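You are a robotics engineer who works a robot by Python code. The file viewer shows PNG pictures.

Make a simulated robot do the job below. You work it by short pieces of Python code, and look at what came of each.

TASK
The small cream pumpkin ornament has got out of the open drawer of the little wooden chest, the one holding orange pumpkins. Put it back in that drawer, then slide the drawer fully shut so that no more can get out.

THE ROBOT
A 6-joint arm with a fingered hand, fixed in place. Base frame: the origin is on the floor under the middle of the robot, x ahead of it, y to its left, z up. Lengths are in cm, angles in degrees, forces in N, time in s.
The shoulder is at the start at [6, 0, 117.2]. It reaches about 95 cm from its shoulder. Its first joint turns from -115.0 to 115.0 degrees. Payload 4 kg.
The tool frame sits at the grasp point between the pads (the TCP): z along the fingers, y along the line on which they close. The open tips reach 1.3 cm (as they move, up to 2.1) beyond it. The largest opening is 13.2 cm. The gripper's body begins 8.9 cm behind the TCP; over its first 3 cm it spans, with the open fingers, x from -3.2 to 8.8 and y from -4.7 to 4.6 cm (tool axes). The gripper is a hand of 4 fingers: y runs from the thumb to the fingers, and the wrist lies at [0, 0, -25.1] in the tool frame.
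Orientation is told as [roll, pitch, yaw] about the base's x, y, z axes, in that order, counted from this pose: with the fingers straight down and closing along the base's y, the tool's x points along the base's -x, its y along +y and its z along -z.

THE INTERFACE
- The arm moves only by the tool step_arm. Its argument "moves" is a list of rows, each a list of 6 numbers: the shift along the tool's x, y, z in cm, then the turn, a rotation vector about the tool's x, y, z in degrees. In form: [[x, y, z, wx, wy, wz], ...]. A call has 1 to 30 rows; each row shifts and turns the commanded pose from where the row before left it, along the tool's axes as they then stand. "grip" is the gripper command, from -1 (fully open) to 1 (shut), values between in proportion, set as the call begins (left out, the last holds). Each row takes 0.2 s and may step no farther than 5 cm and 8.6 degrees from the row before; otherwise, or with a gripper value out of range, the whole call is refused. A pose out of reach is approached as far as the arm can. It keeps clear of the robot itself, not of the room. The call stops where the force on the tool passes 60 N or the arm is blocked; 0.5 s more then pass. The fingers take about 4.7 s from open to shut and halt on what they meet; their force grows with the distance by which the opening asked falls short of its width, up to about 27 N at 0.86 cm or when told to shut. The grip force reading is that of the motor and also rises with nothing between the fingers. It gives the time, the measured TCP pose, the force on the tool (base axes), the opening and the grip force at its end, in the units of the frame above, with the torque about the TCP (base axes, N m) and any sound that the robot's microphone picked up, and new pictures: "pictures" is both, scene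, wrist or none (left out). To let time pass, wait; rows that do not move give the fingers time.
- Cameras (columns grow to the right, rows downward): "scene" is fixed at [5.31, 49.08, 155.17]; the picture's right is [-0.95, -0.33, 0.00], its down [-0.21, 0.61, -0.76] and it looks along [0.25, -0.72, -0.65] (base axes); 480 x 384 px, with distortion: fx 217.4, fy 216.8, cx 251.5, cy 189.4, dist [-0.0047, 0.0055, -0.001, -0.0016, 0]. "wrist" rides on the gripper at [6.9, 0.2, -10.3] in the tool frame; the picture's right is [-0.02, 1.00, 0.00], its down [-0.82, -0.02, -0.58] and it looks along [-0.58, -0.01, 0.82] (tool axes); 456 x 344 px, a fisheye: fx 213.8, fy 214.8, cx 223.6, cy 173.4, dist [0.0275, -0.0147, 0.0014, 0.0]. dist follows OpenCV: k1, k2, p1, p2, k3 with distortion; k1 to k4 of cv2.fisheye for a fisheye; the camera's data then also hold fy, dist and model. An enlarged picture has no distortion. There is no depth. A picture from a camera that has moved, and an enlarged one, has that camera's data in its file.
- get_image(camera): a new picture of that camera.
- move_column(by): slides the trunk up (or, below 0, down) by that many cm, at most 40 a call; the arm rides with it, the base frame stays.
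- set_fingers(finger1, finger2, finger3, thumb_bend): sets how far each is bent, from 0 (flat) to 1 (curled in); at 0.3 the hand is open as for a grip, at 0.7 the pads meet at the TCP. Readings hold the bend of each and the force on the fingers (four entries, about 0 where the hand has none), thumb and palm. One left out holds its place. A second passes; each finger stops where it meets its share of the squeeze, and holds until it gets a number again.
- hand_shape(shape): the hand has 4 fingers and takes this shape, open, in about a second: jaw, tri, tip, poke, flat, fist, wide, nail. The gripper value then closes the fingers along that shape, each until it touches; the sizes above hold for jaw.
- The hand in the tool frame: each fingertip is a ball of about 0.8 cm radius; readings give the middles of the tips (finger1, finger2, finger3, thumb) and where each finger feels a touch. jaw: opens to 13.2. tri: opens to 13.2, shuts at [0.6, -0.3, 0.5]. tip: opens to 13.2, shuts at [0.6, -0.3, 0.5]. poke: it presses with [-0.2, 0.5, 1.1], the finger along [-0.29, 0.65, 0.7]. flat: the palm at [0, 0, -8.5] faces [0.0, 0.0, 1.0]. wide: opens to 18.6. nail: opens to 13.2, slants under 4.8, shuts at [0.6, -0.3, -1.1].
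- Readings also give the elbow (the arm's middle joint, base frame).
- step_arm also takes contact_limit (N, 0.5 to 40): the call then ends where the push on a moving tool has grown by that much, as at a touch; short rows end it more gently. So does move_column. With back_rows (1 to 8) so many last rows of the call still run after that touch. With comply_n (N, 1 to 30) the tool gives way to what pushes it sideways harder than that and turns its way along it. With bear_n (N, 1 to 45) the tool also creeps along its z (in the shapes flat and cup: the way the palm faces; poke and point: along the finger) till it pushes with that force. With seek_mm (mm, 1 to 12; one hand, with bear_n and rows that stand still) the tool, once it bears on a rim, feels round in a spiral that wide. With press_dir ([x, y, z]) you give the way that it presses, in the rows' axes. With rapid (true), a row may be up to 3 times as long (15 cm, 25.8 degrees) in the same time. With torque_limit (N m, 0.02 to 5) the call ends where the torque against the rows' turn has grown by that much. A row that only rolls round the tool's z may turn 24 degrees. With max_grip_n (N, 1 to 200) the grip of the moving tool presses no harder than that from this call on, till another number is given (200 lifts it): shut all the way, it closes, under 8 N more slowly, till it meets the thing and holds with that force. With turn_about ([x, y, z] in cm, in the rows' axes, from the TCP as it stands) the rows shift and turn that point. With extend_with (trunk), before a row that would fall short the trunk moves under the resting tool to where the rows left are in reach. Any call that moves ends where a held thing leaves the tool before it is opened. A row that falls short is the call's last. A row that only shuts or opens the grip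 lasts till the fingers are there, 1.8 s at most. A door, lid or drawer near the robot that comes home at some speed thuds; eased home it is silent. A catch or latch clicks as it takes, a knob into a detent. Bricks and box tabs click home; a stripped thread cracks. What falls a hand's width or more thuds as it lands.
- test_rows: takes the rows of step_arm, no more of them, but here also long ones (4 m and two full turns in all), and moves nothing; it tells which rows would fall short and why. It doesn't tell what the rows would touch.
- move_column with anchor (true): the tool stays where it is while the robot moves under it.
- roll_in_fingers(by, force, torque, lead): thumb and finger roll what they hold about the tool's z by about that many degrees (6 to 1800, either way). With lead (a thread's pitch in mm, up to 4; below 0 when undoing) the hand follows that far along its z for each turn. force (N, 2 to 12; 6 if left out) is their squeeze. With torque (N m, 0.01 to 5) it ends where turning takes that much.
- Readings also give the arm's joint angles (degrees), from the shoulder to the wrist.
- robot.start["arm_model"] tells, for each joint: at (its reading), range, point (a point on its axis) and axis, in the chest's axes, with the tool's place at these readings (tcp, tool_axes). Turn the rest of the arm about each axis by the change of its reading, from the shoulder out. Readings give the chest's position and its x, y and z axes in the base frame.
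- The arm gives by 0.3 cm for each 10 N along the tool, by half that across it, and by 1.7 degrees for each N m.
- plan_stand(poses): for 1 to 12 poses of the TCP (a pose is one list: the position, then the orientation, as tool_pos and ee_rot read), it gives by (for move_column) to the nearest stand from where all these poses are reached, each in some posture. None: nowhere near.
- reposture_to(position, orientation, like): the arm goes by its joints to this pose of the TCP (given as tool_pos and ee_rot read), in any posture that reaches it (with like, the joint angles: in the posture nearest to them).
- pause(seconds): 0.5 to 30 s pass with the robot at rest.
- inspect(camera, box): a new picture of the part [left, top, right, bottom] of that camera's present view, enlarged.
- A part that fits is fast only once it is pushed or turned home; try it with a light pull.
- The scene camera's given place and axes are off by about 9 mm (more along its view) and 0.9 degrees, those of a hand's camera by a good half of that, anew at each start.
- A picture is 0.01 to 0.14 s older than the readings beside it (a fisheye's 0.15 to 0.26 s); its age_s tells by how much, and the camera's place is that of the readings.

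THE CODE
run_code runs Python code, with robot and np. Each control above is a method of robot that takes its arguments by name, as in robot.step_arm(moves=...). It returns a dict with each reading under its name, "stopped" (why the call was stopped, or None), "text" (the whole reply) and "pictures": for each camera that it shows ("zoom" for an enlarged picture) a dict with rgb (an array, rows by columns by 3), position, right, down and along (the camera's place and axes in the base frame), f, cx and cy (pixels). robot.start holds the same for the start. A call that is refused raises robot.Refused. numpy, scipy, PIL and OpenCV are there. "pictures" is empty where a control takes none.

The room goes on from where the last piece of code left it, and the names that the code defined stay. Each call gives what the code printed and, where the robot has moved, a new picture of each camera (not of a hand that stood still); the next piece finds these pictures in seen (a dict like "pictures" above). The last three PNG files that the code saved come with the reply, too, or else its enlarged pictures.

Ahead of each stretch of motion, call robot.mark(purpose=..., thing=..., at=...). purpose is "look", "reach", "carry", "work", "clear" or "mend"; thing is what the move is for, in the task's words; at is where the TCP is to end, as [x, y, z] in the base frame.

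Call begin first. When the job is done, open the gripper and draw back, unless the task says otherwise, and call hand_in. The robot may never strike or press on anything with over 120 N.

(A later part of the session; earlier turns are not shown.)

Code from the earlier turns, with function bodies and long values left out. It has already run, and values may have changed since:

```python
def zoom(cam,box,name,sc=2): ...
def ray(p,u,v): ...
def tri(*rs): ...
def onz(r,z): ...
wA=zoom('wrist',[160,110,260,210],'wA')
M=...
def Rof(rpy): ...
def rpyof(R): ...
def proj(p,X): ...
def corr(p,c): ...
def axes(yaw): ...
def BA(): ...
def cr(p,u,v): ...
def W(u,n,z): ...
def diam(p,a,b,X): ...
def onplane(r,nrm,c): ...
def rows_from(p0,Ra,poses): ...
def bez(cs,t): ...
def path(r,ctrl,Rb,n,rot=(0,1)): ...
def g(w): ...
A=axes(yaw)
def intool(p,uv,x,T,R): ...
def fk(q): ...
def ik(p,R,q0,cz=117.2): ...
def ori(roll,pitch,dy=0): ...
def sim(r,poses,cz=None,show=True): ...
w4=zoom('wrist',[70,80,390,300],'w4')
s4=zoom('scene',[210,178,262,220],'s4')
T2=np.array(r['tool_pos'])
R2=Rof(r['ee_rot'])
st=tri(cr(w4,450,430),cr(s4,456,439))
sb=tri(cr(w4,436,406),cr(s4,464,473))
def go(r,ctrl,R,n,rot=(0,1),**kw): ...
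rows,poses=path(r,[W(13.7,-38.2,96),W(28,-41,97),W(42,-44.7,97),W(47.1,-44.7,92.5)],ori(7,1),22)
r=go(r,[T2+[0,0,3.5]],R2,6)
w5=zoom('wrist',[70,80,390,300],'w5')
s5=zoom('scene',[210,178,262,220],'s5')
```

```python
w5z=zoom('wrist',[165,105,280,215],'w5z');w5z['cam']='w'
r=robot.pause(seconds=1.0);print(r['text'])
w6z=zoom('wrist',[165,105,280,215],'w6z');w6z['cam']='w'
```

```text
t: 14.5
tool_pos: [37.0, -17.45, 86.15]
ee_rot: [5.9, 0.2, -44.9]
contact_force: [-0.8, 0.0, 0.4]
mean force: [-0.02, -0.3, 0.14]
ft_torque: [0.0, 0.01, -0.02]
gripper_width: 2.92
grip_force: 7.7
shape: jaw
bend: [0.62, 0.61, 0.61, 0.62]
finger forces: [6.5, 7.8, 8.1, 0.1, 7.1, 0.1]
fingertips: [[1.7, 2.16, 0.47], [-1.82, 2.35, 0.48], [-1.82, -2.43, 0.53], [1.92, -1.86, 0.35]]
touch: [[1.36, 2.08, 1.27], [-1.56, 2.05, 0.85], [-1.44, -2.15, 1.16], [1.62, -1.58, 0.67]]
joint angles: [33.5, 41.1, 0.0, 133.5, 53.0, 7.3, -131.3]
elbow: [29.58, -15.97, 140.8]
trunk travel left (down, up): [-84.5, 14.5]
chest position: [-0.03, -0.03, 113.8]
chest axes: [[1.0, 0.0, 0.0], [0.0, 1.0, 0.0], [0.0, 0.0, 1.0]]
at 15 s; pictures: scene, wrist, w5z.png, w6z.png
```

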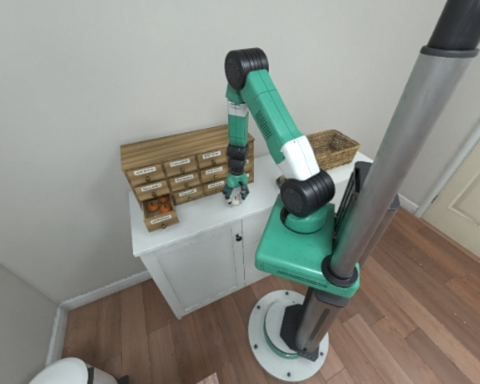

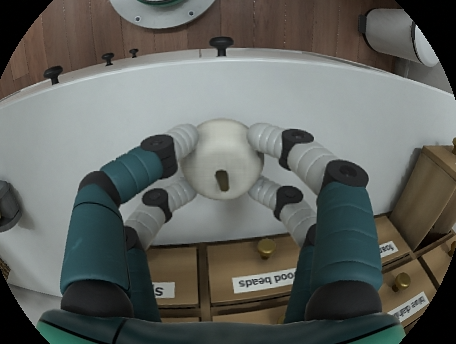

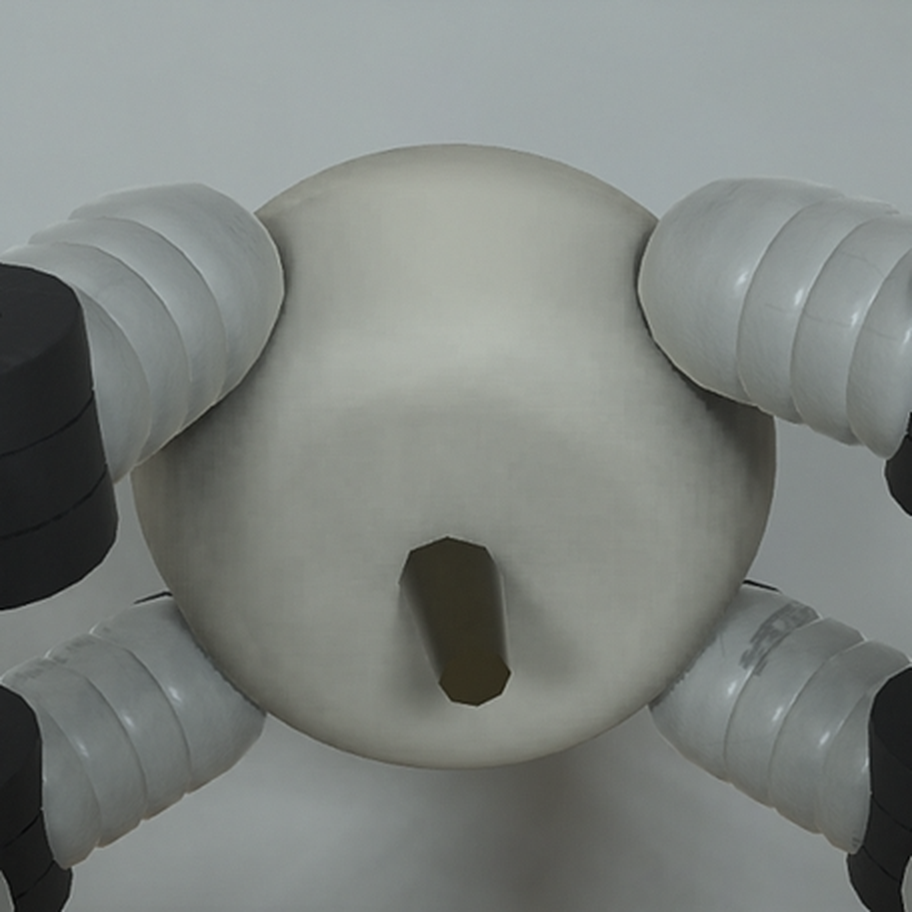

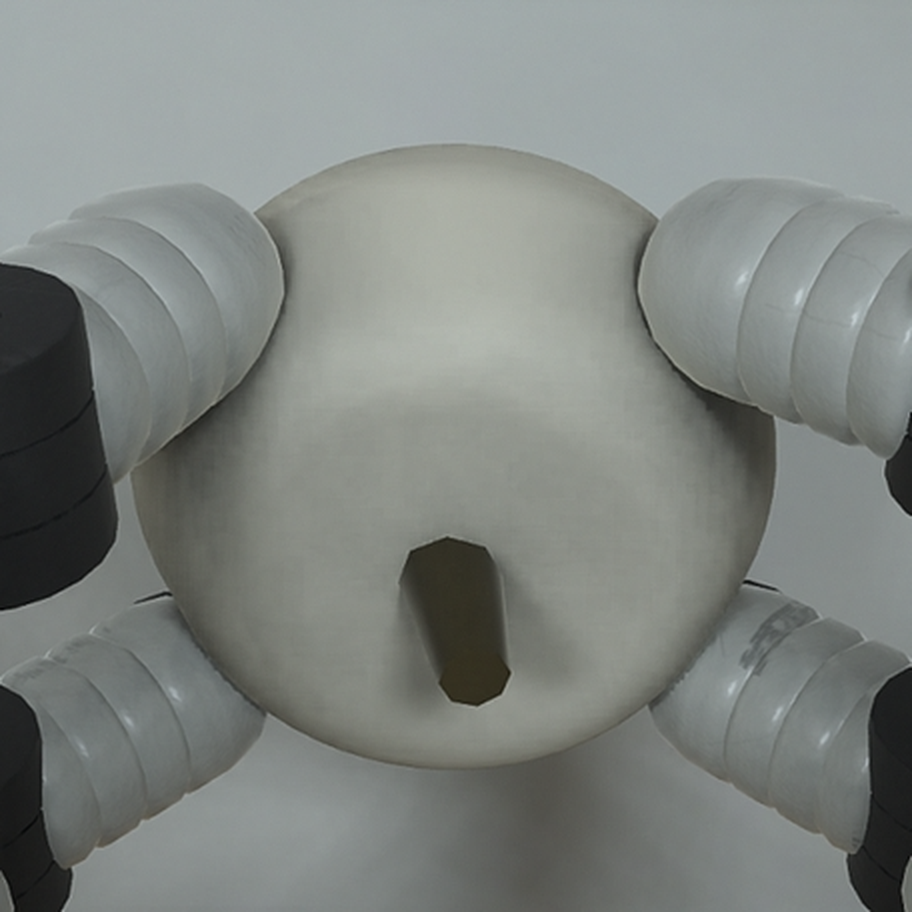

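```python
r=go(r,[W(14,-38.5,95),W(28,-41,95.5),W(42,-44.7,96),W(47.0,-44.75,92.3)],ori(8,1),20,pictures='both'); r3=r
w7=zoom('wrist',[90,40,370,300],'w7');w7['cam']='w'
s7=zoom('scene',[120,160,205,232],'s7');s7['cam']='s'
w7b=zoom('wrist',[130,60,310,200],'w7b');w7b['cam']='w'
```

```text
t: 19.0
tool_pos: [64.75, 1.98, 92.46]
ee_rot: [8.1, -0.7, -44.8]
contact_force: [0.6, 0.1, 0.1]
ft_torque: [0.02, 0.01, 0.01]
gripper_width: 3.0
grip_force: 7.8
shape: jaw
bend: [0.62, 0.61, 0.6, 0.62]
finger forces: [6.9, 7.1, 8.4, 0.0, 7.0, 0.0]
fingertips: [[1.7, 2.16, 0.47], [-1.82, 2.35, 0.48], [-1.82, -2.43, 0.53], [1.85, -2.04, 0.43]]
touch: [[1.45, 1.98, 1.23], [-1.44, 2.0, 0.89], [-1.49, -2.01, 1.13], [1.57, -1.58, 0.76]]
joint angles: [0.3, 49.9, 0.0, 85.4, 8.4, 38.8, -51.9]
elbow: [38.04, -0.22, 135.86]
joints allow a turn about the tool's z of: [220.0, -120.0]
trunk travel left (down, up): [-84.5, 14.5]
chest position: [-0.03, -0.03, 113.8]
chest axes: [[1.0, 0.0, 0.0], [0.0, 1.0, 0.0], [0.0, 0.0, 1.0]] 
stopped None chest frame [ 47.07 -44.51  92.46]
at 19 s; pictures: scene, wrist, w7.png, s7.png, w7b.png
```

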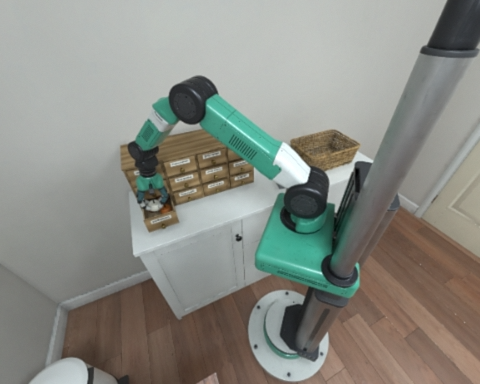

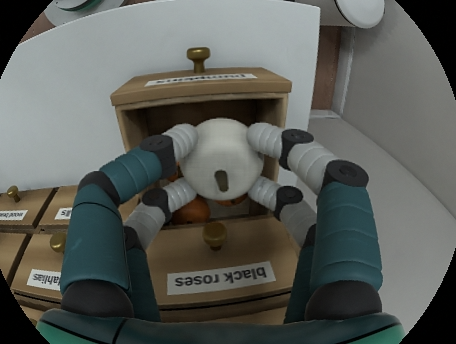

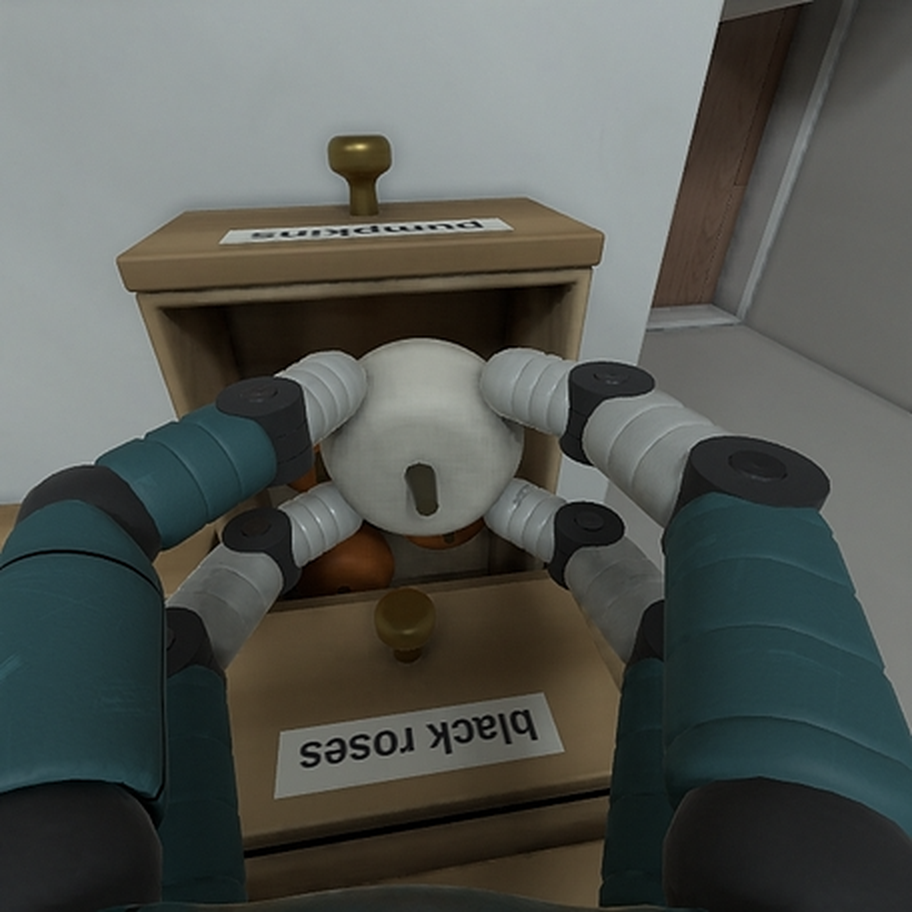

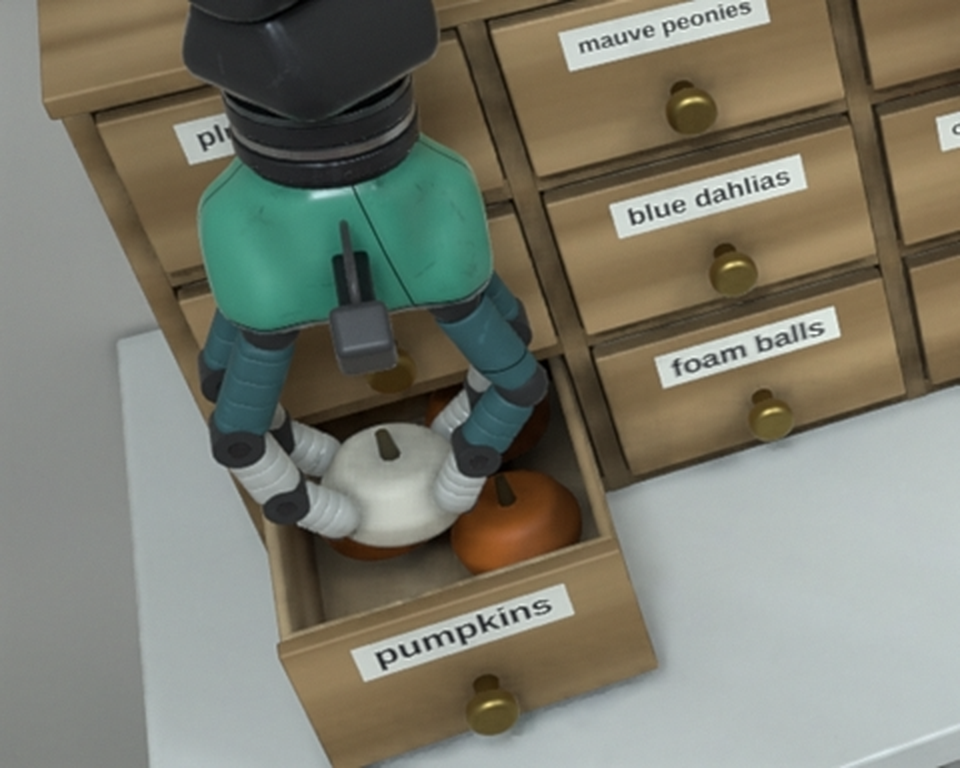

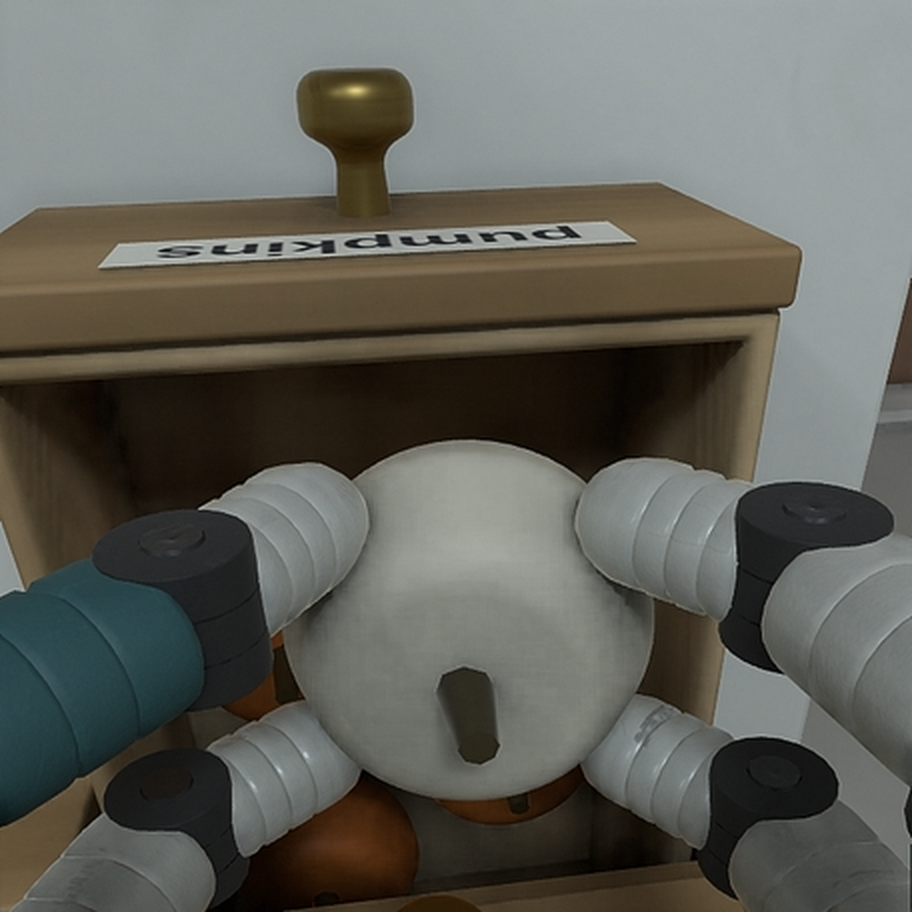

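```python
M['dr_inL'].append((w7b,748,341));M['dr_inR'].append((w7,160,307))
M['lab_TL'].append((w7b,637,243));M['lab_BL'].append((w7b,608,221));M['lab_TR'].append((w7b,99,268));M['lab_BR'].append((w7b,118,244))
M['br_lab_TL'].append((w7,566,752));M['br_lab_BL'].append((w7,543,693));M['br_lab_BR'].append((w7,281,731))
M['dr_BL'].append((w7b,660,183));M['dr_BR'].append((w7b,36,209));M['knob'].append((w7b,355,105));M['br_knob'].append((w7,405,618))
C,yaw2,P,SD,so=BA()
print(C,yaw2,so.cost,len(so.fun)-len(so.x))
for k in ['dr_inL','dr_inR','lab_TL','lab_TR','dr_TL','dr_BL','knob','br_knob','br_lab_BL','o1stem','o2stem','chest_BR']: print(k,A@P[k],SD[k])
T3=np.array(r['tool_pos']);R3=Rof(r['ee_rot'])
pc=tri(cr(w7b,468,620),cr(s7,393,484));sb=tri(cr(w7b,465,690),cr(s7,390,454));print('pump in tool',R3.T@(pc[0]-T3),pc[1],R3.T@(sb[0]-T3),sb[1])
o1=A@onz(cr(wA,347,443),83.65);print('o1',o1,A@onz(cr(s7,516,524),83.65))
fing={'f1':[(1.8,2.2,.5),(1.8,3.75,-1.4),(1.8,4.78,-4.6)],'f2':[(-1.8,2.4,.5),(-1.8,3.92,-1.4),(-1.8,4.95,-4.7)],'f3':[(-1.8,-2.43,.5),(-1.8,-3.9,-1.4),(-1.8,-4.95,-4.7)],'th':[(1.8,-2,.5),(1.8,-2.9,-1.7),(1.8,-4.95,-4.3)]}
pin=R3.T@(pc[0]-T3)
def clear(u,n,z,ro,pi=1):
    R=A@ori(ro,pi);T=np.array([u,n,z]);L=[];Rr=[];F=[];O=[]
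    uL=(A@P['dr_inL'])[0];uR=(A@P['dr_inR'])[0];nF=(A@P['dr_inL'])[1];zr=P['dr_inL'][2]
    for k,pts in fing.items():
        pts=np.array(pts)
        for a,b,ra,rb in ((pts[0],pts[1],.8,.85),(pts[1],pts[2],.85,1.0)):
            for t in np.linspace(0,1,12):
                X=T+R@(a+t*(b-a));rad=ra+t*(rb-ra);dz=max(0,X[2]-zr)
                L.append(np.hypot(max(0,uL-X[0]),dz)-rad);Rr.append(np.hypot(max(0,X[0]-uR),dz)-rad);F.append(np.hypot(max(0,nF-X[1]),dz)-rad-.1)
                S=A@P['o1stem'];O.append(np.linalg.norm(X-np.array([S[0],S[1],min(X[2],S[2])]))-rad-.3)
    c=T+R@pin
    return np.array([min(L),min(Rr),min(F),min(O),np.linalg.norm((c-o1)[:2])-5.23,nF-c[1]-2.62,c[2]-1.85-81.85])
for ro,u in ((6,46.8),(8,46.9),(10,47.1),(12,47.3),(12,47.4)):
    for z in (84.8,85.2,85.6): print(ro,u,z,clear(u,-44.7,z,ro))
```

```text
[-0.06  0.82 -0.21  0.31 -0.36  0.2   0.15 -0.13 -0.02  0.09  0.05 -0.06] 45.11247556815509 23.293972142671663 180
dr_inL [ 52.21 -41.81  88.21] [0.08 0.06 0.13]
dr_inR [ 40.57 -41.73  88.21] [0.07 0.07 0.12]
lab_TL [ 50.38 -40.37  87.72] [0.05 0.05 0.09]
lab_TR [ 42.37 -40.33  87.7 ] [0.05 0.05 0.09]
dr_TL [ 52.57 -40.47  88.78] [0.21 0.11 0.27]
dr_BL [ 52.7  -40.46  81.42] [0.11 0.07 0.21]
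knob [ 46.36 -38.7   83.82] [0.08 0.07 0.18]
br_knob [ 46.34 -50.77  92.3 ] [0.21 0.14 0.23]
br_lab_BL [ 50.35 -52.36  94.5 ] [0.06 0.06 0.09]
o1stem [ 43.77 -49.15  86.52] [0.18 0.12 0.24]
o2stem [ 48.87 -53.25  86.41] [0.21 0.12 0.25]
chest_BR [ -3.2  -53.22  80.13] [0.09 0.34 0.31]
pump in tool [ 0.18 -0.01  0.67] [0.04, 0.04] [-0.1  -0.07 -0.62] [0.01, 0.01]
o1 [ 43.82 -48.9   83.65] [ 43.81 -49.21  83.65]
6 46.8 84.8 [ 0.38 -0.08 -0.05  1.53  0.1   0.1   0.43]
6 46.8 85.2 [ 0.48  0.12 -0.02  1.53  0.1   0.1   0.83]
6 46.8 85.6 [0.58 0.41 0.01 1.53 0.1  0.1  1.23]
8 46.9 84.8 [ 0.45 -0.16 -0.06  1.52  0.17  0.1   0.44]
8 46.9 85.2 [ 0.52 -0.02 -0.03  1.52  0.17  0.1   0.84]
8 46.9 85.6 [0.6  0.25 0.   1.52 0.17 0.1  1.24]
10 47.1 84.8 [ 0.39 -0.09 -0.07  1.52  0.31  0.1   0.44]
10 47.1 85.2 [ 0.46 -0.03 -0.04  1.52  0.31  0.1   0.84]
10 47.1 85.6 [ 0.54  0.17 -0.01  1.52  0.31  0.1   1.24]
12 47.3 84.8 [ 0.34 -0.07 -0.06  1.51  0.44  0.1   0.44]
12 47.3 85.2 [ 0.39  0.   -0.05  1.51  0.44  0.1   0.84]
12 47.3 85.6 [ 0.45  0.13 -0.02  1.51  0.44  0.1   1.24]
12 47.4 84.8 [ 0.24  0.03 -0.06  1.51  0.51  0.1   0.44]
12 47.4 85.2 [ 0.29  0.1  -0.05  1.51  0.51  0.1   0.84]
12 47.4 85.6 [ 0.35  0.22 -0.02  1.51  0.51  0.1   1.24]
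at 19 s; pictures: none, as the robot has not moved
```

```python
tg=W(47.22,-44.95,84.7)
robot.mark(purpose='carry',thing='small cream pumpkin ornament',at=[float(x) for x in tg])
r=go(r,[W(47.22,-45.0,91.5),W(47.22,-45.0,90),tg],ori(8,1),14,contact_limit=2.5)
w8=zoom('wrist',[60,40,400,300],'w8');w8['cam']='w'
s8=zoom('scene',[125,170,200,232],'s8');s8['cam']='s'
```

```text
t: 23.5
tool_pos: [65.09, 1.6, 84.86]
ee_rot: [7.7, -1.0, -44.8]
contact_force: [-0.3, 0.0, 0.5]
ft_torque: [0.04, 0.02, 0.04]
gripper_width: 3.07
grip_force: 8.2
shape: jaw
bend: [0.62, 0.61, 0.61, 0.62]
finger forces: [7.4, 7.3, 9.0, 0.0, 7.3, 0.0]
fingertips: [[1.89, 2.23, 0.44], [-1.82, 2.35, 0.48], [-1.82, -2.43, 0.53], [1.85, -2.04, 0.43]]
touch: [[1.39, 2.05, 1.25], [-1.44, 2.15, 0.94], [-1.48, -2.14, 1.12], [1.61, -1.64, 0.64]]
joint angles: [0.4, 58.2, 0.0, 84.2, 9.2, 31.6, -53.3]
elbow: [41.27, -0.23, 131.14]
joints allow a turn about the tool's z of: [220.0, -120.0]
trunk travel left (down, up): [-84.5, 14.5]
chest position: [-0.03, -0.03, 113.8]
chest axes: [[1.0, 0.0, 0.0], [0.0, 1.0, 0.0], [0.0, 0.0, 1.0]]
stopped in row 14: the force on the tool changed by as much as was asked; the commanded pose now lies on the row's line, as far along as the tool got 
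stopped stopped in row 14: the force on the tool changed by as much as was asked; the commanded pose now lies on the row's line, as far along as the tool got chest frame [ 47.04 -45.02  84.86]
at 24 s; pictures: scene, wrist, w8.png, s8.png
```

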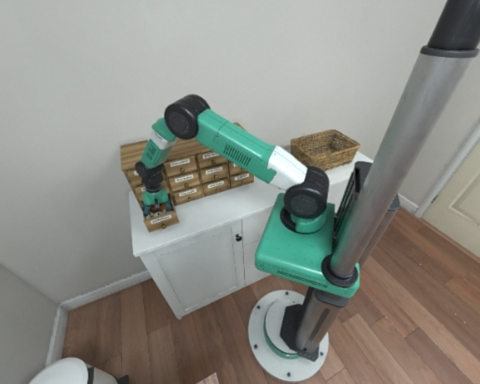

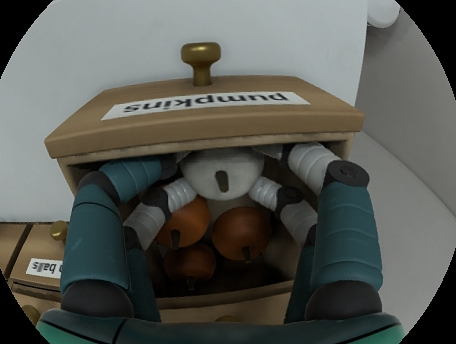

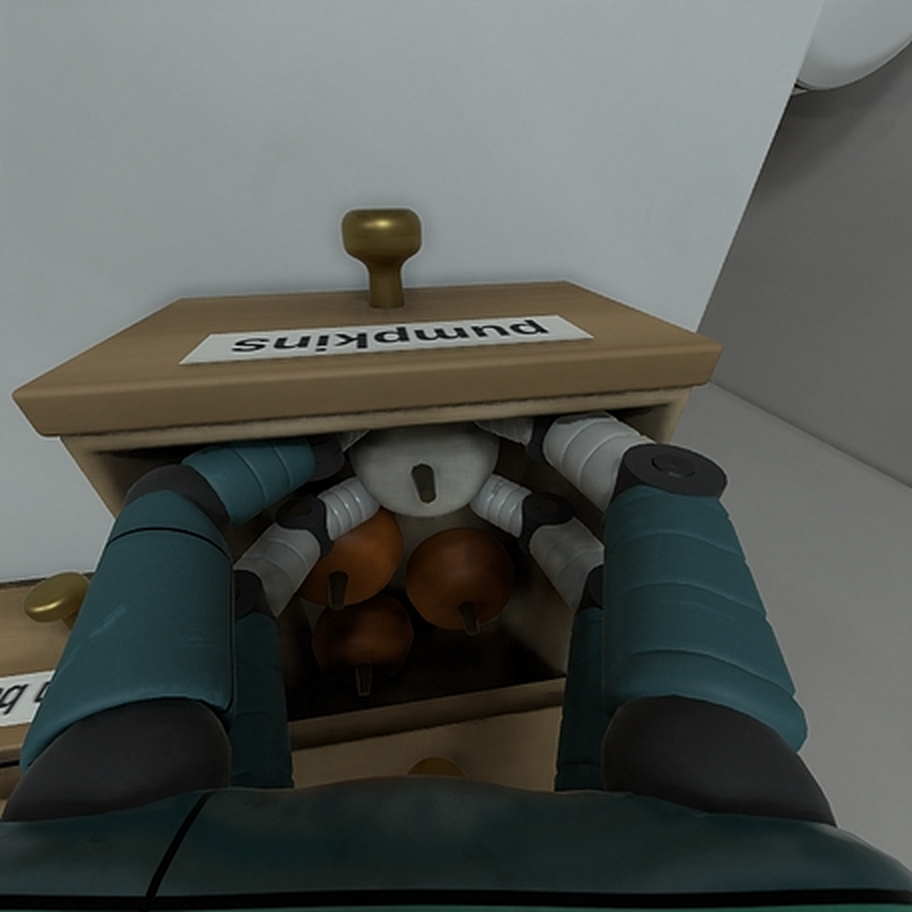

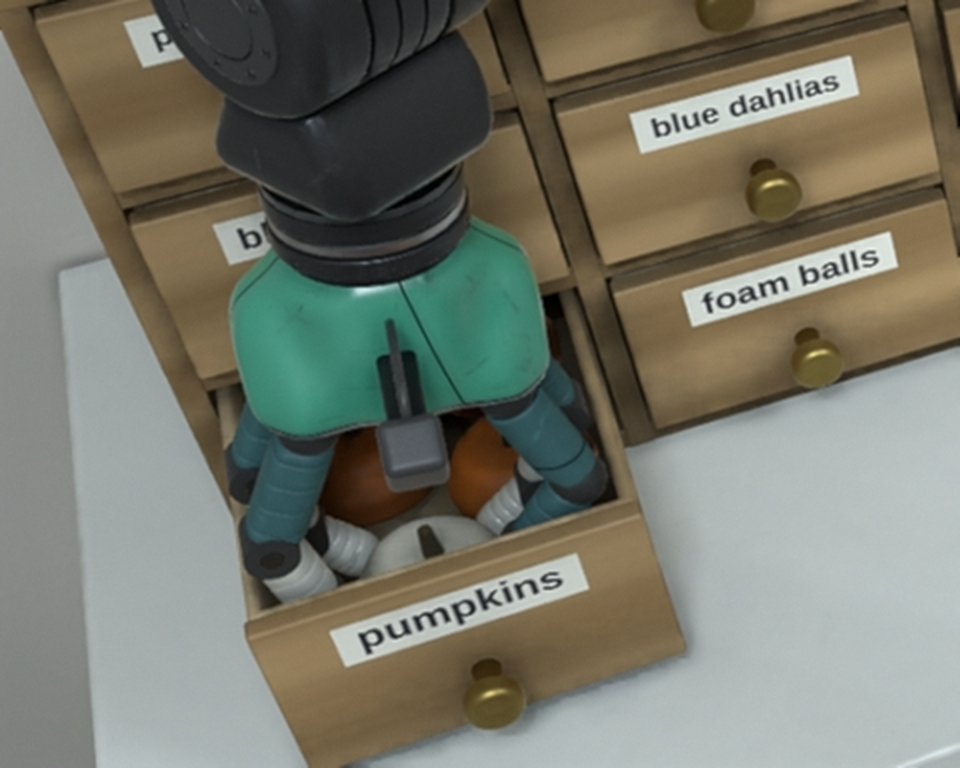

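```python
up=W(47.1,-44.8,91.6)
robot.mark(purpose='clear',thing='small cream pumpkin ornament',at=[float(x) for x in up])
Rc=Rof(r['ee_rot']);p0=np.array(r['tool_pos'])
p1=W(47.25,-45.02,85.15)
poses=[(p0+(p1-p0)*f,Rc) for f in (0.15,0.4,0.7,1.0)]
_,ps=path({'tool_pos':p1,'ee_rot':r['ee_rot']},[W(47.25,-45.0,89),up],ori(6,2),8,rot=(0.5,1))
rows=rows_from(p0,Rc,poses+ps)
t=robot.test_rows(moves=rows)['text'];print(t)
if 'every row' in t:
    r=robot.step_arm(moves=rows,grip=g(4.2));print(r['text'],A@r['tool_pos'])
w9=zoom('wrist',[90,40,370,300],'w9');w9['cam']='w'
s9=zoom('scene',[125,170,200,232],'s9');s9['cam']='s'
```

```text
every row is in reach
fingertips at the last pose, as now bent (base frame): [[65.2, 4.8, 91.3], [68.0, 2.4, 91.4], [64.6, -1.0, 90.9], [62.2, 1.9, 90.9]]
t: 31.1
tool_pos: [65.03, 1.96, 91.5]
ee_rot: [6.4, -1.9, -44.9]
contact_force: [-0.6, 0.4, 0.2]
ft_torque: [0.02, 0.01, -0.01]
gripper_width: 4.21
grip_force: 0.2
shape: jaw
bend: [0.58, 0.57, 0.57, 0.57]
finger forces: [0.1, 0.0, 0.0, 0.1, 0.1, 0.1]
fingertips: [[1.77, 2.9, 0.51], [-1.72, 2.87, 0.45], [-1.81, -2.89, 0.58], [1.95, -2.87, 0.47]]
joint angles: [-0.6, 51.3, 0.0, 84.4, 5.1, 38.5, -48.5]
elbow: [38.91, 0.6, 135.17]
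joints allow a turn about the tool's z of: [220.0, -120.0]
trunk travel left (down, up): [-84.5, 14.5]
chest position: [-0.03, -0.03, 113.8]
chest axes: [[1.0, 0.0, 0.0], [0.0, 1.0, 0.0], [0.0, 0.0, 1.0]] [ 47.25 -44.72  91.5 ]
at 31 s; pictures: scene, wrist, w9.png, s9.png
```

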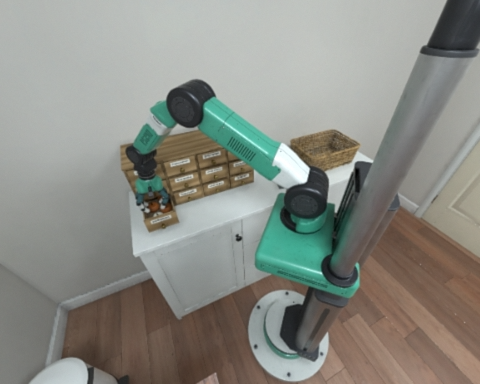

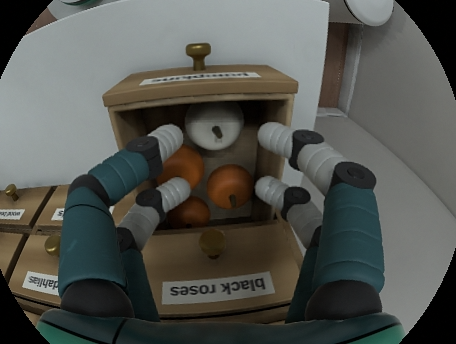

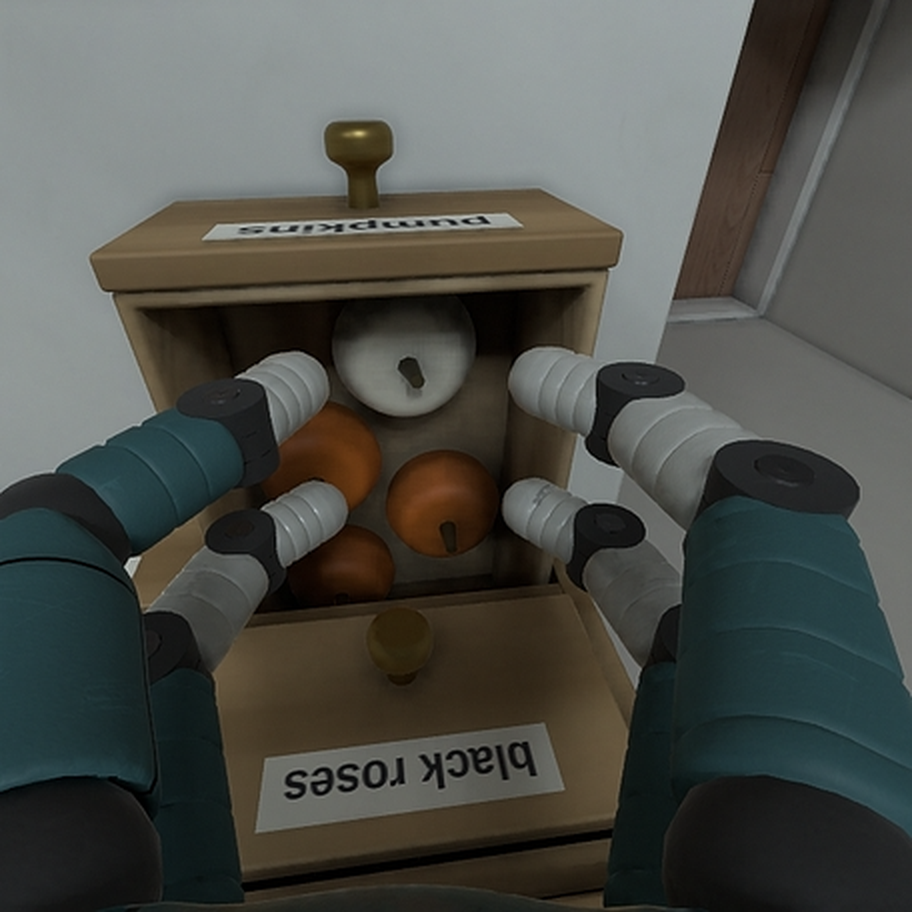

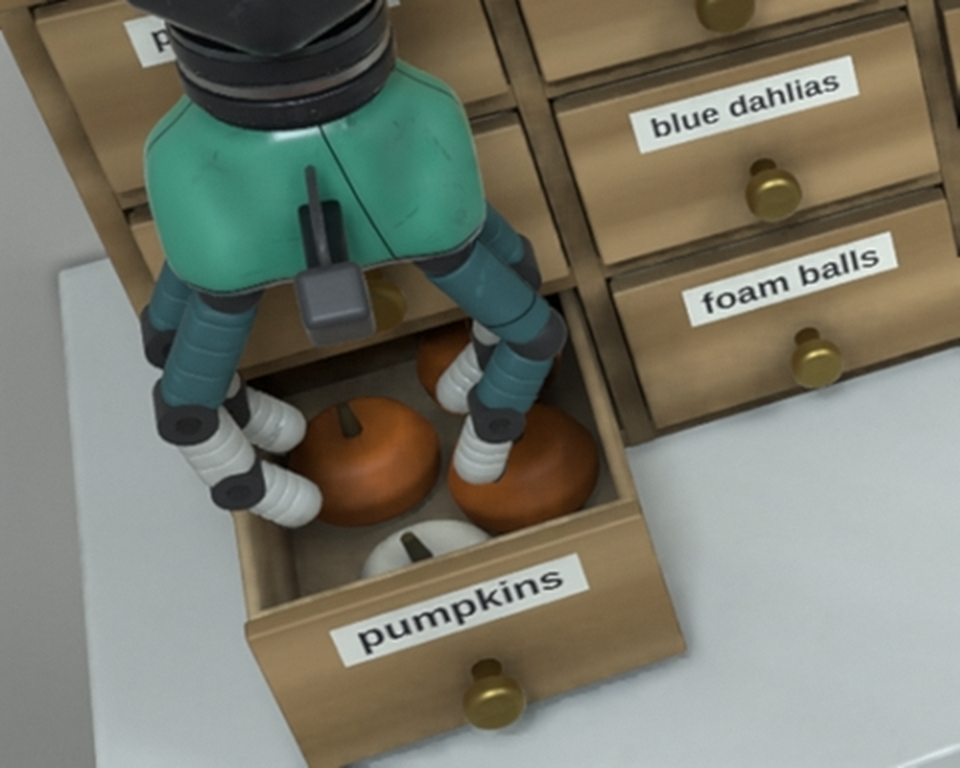

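```python
pp=W(46.35,-36.6,85.0);Rp=ori(0,30)
ctrl=[W(47,-39,92.8),W(46.35,-34.8,92.5),W(46.35,-35.6,87),pp]
rows,poses=path(r,ctrl,Rp,14)
q=sim(r,poses,show=False);print(q[-1],np.abs(np.diff(q,axis=0)).max(0))
lo=np.array([40,-41.8,81.4]);hi=np.array([52.7,-40.35,88.8]);cl=[]
for p,R in poses:
    m=9
    for sx in (1,-1):
        for sy in (1,-1):
            for y,z,rad in ((2.9,.5,.9),(4.3,-1.4,1.2),(5.2,-4.8,1.4)):
                X=A@(p+R@np.array([1.8*sx,y*sy,z]));m=min(m,np.linalg.norm(X-np.clip(X,lo,hi))-rad)
    cl.append(m)
print(np.array(cl))
if min(cl)>0.7:
    robot.mark(purpose='reach',thing='open drawer of the little wooden chest',at=[float(x) for x in pp])
    r=go(r,ctrl,Rp,14)
    s10=zoom('scene',[115,170,215,250],'s10');s10['cam']='s'
```

```text
[-20.01  53.38   0.   108.21 -80.96  27.28  51.41] [ 2.8   2.03  0.    3.88 13.36  3.08 15.42]
[1.2  1.1  1.17 1.29 1.68 1.97 1.7  1.56 1.57 1.64 1.51 1.3  1.11 1.04]
t: 34.4
tool_pos: [58.59, 6.93, 84.96]
ee_rot: [-0.2, -30.2, -44.6]
contact_force: [0.4, -0.4, -0.1]
ft_torque: [-0.01, 0.01, 0.0]
gripper_width: 4.21
grip_force: 0.2
shape: jaw
bend: [0.58, 0.57, 0.57, 0.57]
finger forces: [0.1, 0.0, 0.0, 0.1, 0.0, 0.0]
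fingertips: [[1.77, 2.9, 0.51], [-1.72, 2.87, 0.45], [-1.81, -2.89, 0.58], [1.95, -2.87, 0.47]]
joint angles: [-20.1, 53.5, 0.0, 108.4, -81.6, 27.5, 51.9]
elbow: [37.42, 11.53, 133.93]
joints allow a turn about the tool's z of: [120.0, -220.0]
trunk travel left (down, up): [-84.5, 14.5]
chest position: [-0.03, -0.02, 113.8]
chest axes: [[1.0, 0.0, 0.0], [0.0, 1.0, -0.0001], [0.0, 0.0001, 1.0]] 
stopped None chest frame [ 46.23 -36.65  84.96]
at 34 s; pictures: scene, wrist, s10.png
```

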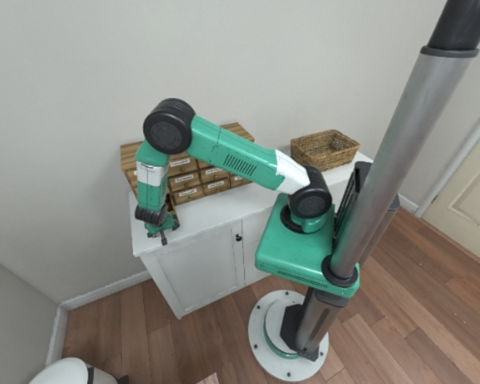

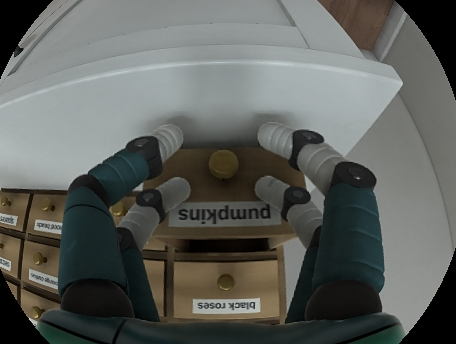

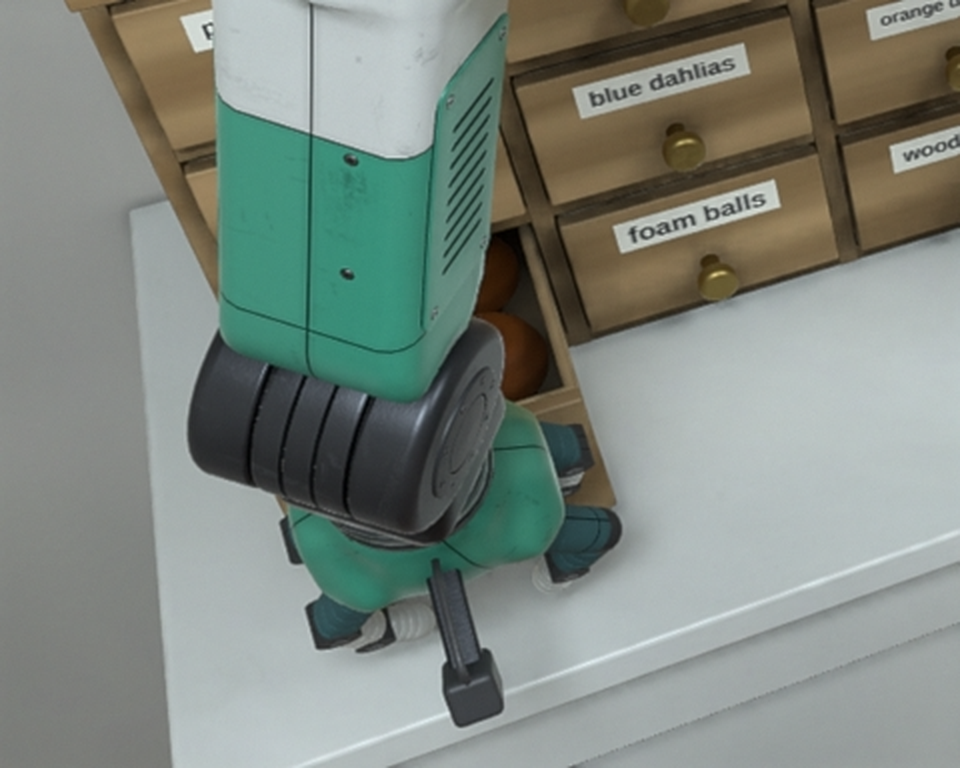

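```python
pe=W(46.35,-50.15,85.0)
robot.mark(purpose='work',thing='open drawer of the little wooden chest',at=[float(x) for x in pe])
r=go(r,[pe],Rp,24,contact_limit=8)
w11=zoom('wrist',[60,100,400,330],'w11');w11['cam']='w'
s11=zoom('scene',[120,160,210,232],'s11');s11['cam']='s'
```

```text
t: 41.2
tool_pos: [67.85, -2.19, 85.04]
ee_rot: [-0.2, -30.2, -44.7]
contact_force: [-1.5, 1.6, 0.9]
ft_torque: [0.02, -0.07, 0.03]
gripper_width: 4.19
grip_force: 0.0
shape: jaw
bend: [0.58, 0.57, 0.57, 0.57]
finger forces: [0.0, 1.4, 0.5, 0.0, 0.0, 0.0]
fingertips: [[1.77, 2.9, 0.51], [-1.72, 2.87, 0.45], [-1.81, -2.89, 0.58], [1.95, -2.87, 0.47]]
touch: [-, [-2.39, 2.89, 1.51], [-2.3, -2.88, 1.37], -]
joint angles: [-7.3, 58.6, 0.0, 91.7, -67.7, 25.5, 23.6]
elbow: [40.91, 4.4, 130.92]
joints allow a turn about the tool's z of: [150.0, -190.0]
trunk travel left (down, up): [-84.5, 14.5]
chest position: [-0.05, -0.01, 113.81]
chest axes: [[1.0, 0.0, 0.0002], [0.0, 1.0, -0.0002], [-0.0002, 0.0002, 1.0]]
heard: thud
stopped in row 24: the force on the tool changed by as much as was asked; the commanded pose now lies on the row's line, as far along as the tool got 
stopped stopped in row 24: the force on the tool changed by as much as was asked; the commanded pose now lies on the row's line, as far along as the tool got chest frame [ 46.3  -49.65  85.04]
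at 41 s; pictures: scene, wrist, w11.png, s11.png
```

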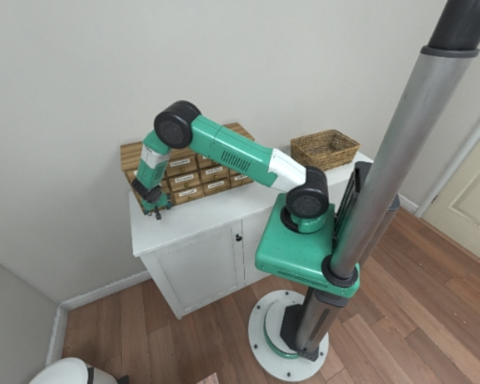

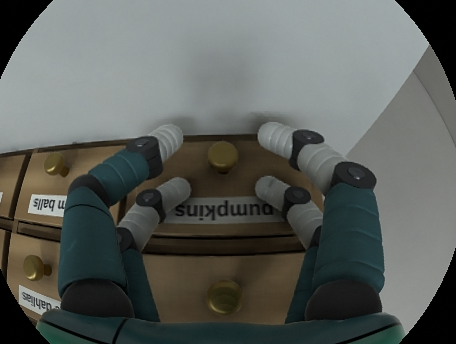

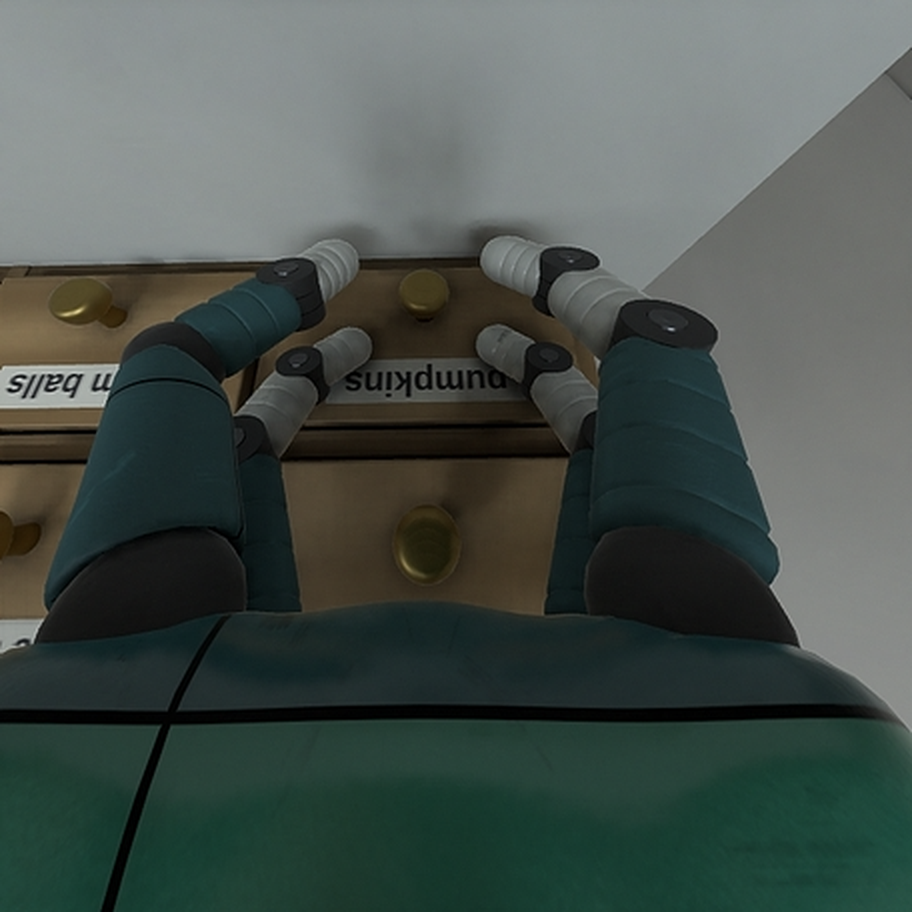

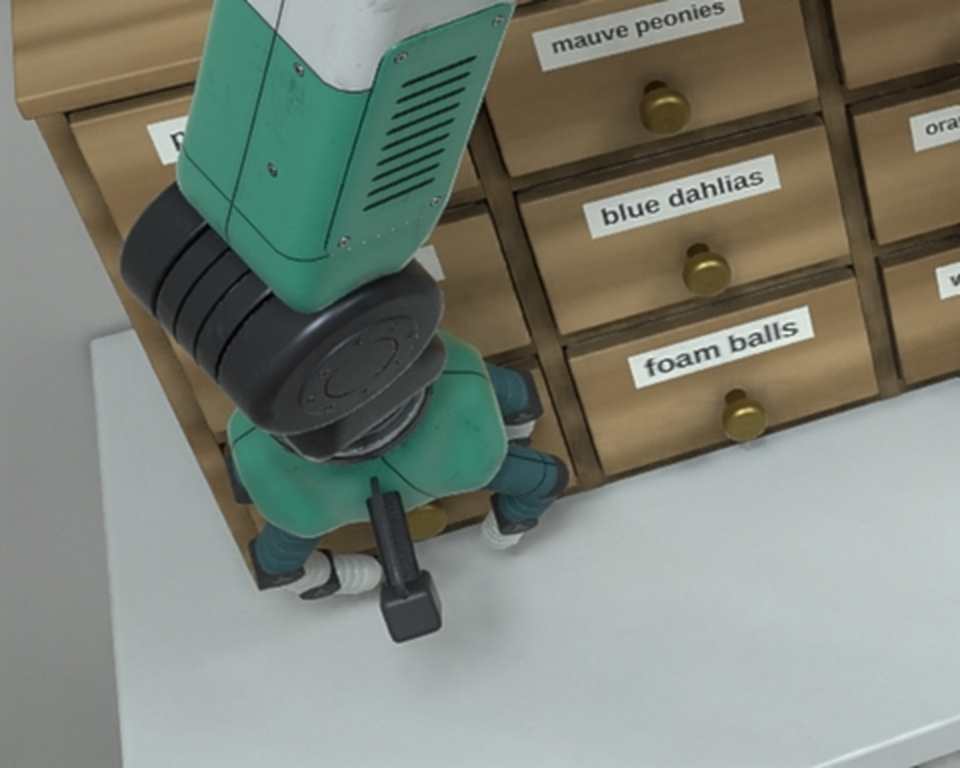

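```python
pf=W(46.3,-35,106)
robot.mark(purpose='clear',thing='drawer of the little wooden chest',at=[float(x) for x in pf])
r=go(r,[W(46.3,-39,87),pf],Rp,14,grip=-1,max_grip_n=200)
s12=zoom('scene',[135,185,190,235],'s12');s12['cam']='s'
s13=zoom('scene',[110,110,270,238],'s13')
w12=zoom('wrist',[140,100,290,220],'w12');w12['cam']='w'
```

```text
t: 44.4
tool_pos: [57.57, 8.07, 105.99]
ee_rot: [0.2, -29.9, -44.8]
contact_force: [0.9, 0.1, 0.1]
ft_torque: [-0.01, 0.05, -0.01]
gripper_width: 13.17
grip_force: 0.1
shape: jaw
bend: [0.3, 0.3, 0.3, 0.3]
finger forces: [0.0, 0.0, 0.0, 0.0, 0.0, 0.1]
fingertips: [[1.74, 7.42, 0.56], [-1.81, 7.44, 0.6], [-1.79, -7.4, 0.5], [1.86, -7.38, 0.5]]
joint angles: [-21.6, 28.5, 0.0, 106.1, -43.8, 41.1, 9.0]
elbow: [26.45, 8.1, 146.37]
joints allow a turn about the tool's z of: [160.0, -180.0]
trunk travel left (down, up): [-84.5, 14.5]
chest position: [-0.04, -0.03, 113.8]
chest axes: [[1.0, 0.0, 0.0001], [0.0, 1.0, 0.0], [-0.0001, 0.0, 1.0]] 
stopped None chest frame [ 46.32 -35.13 105.99]
at 44 s; pictures: scene, wrist, s12.png, s13.png, w12.png
```

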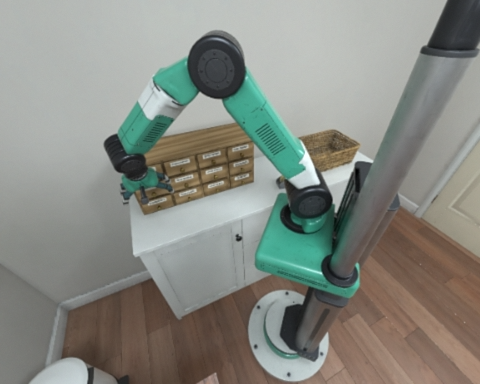

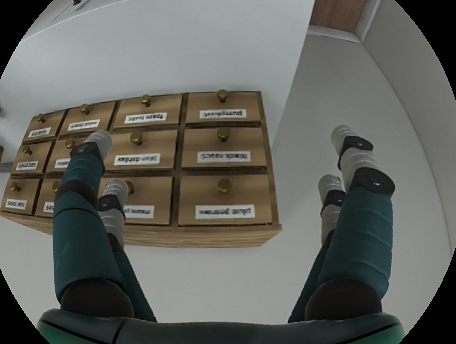

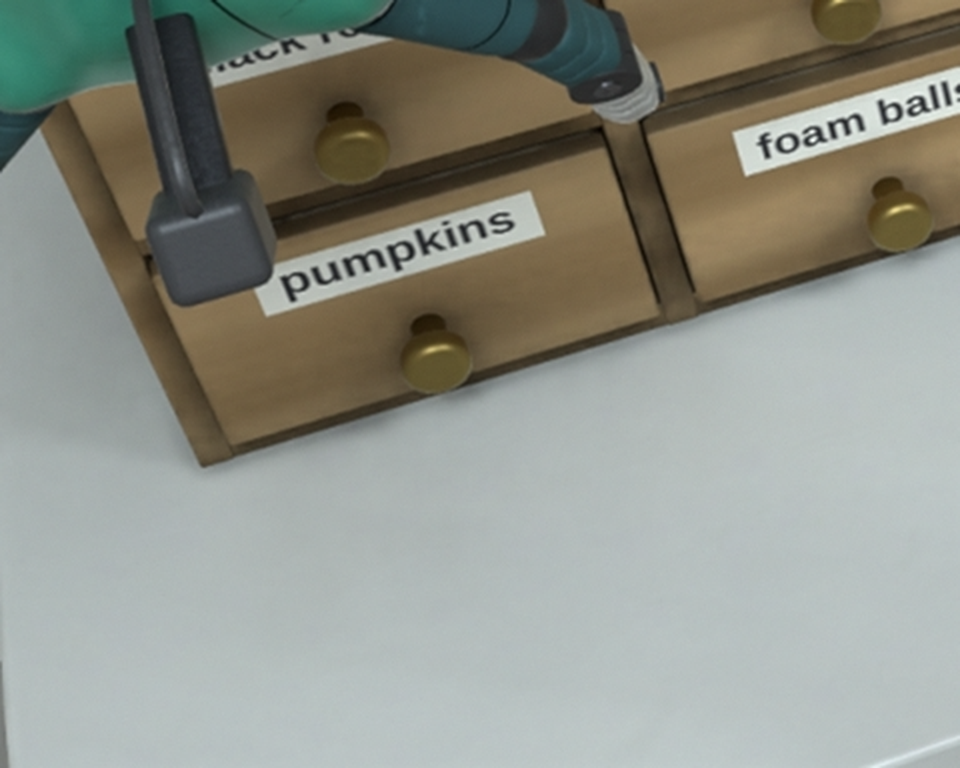

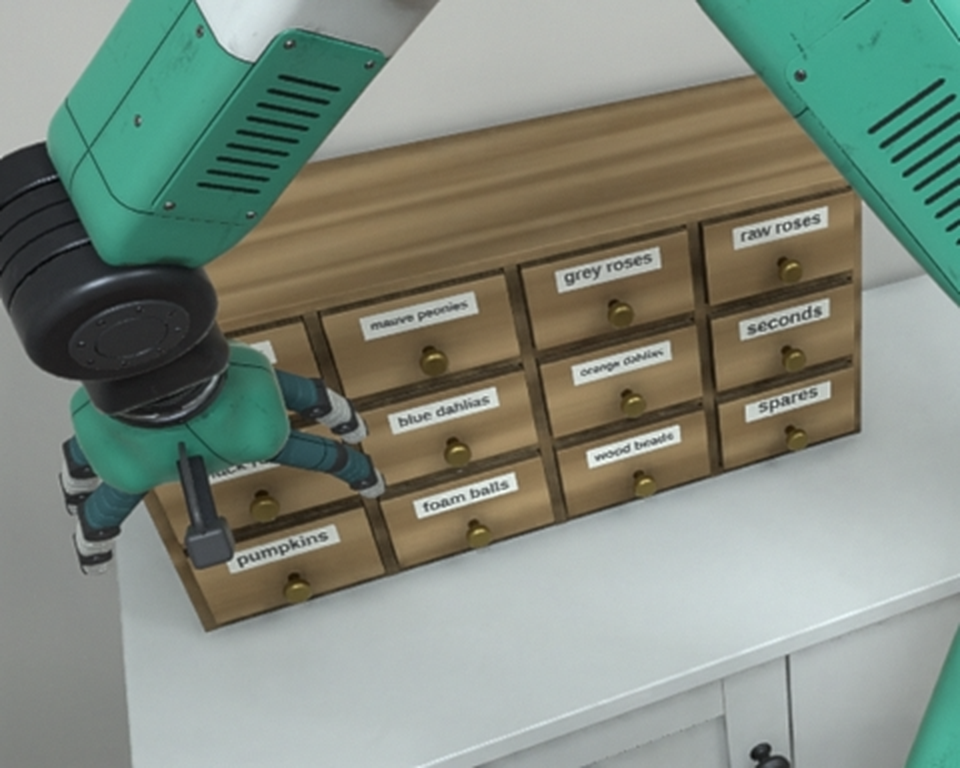

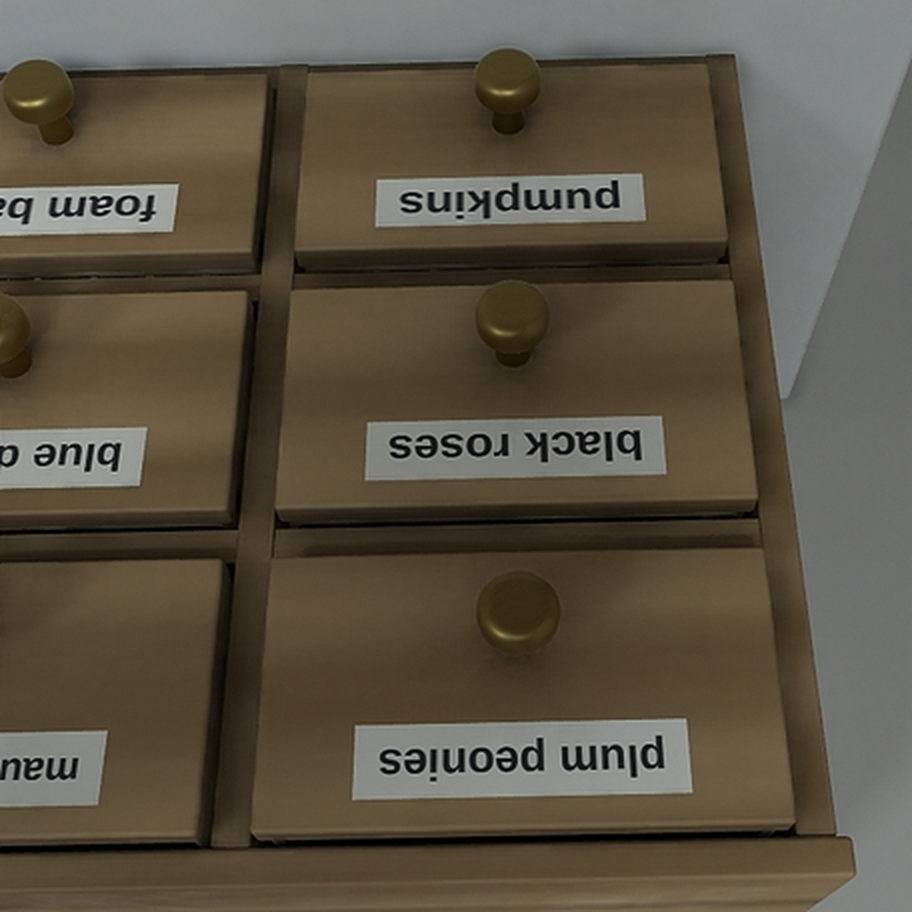

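Request:
hand_in()

```text
Handed in.
```

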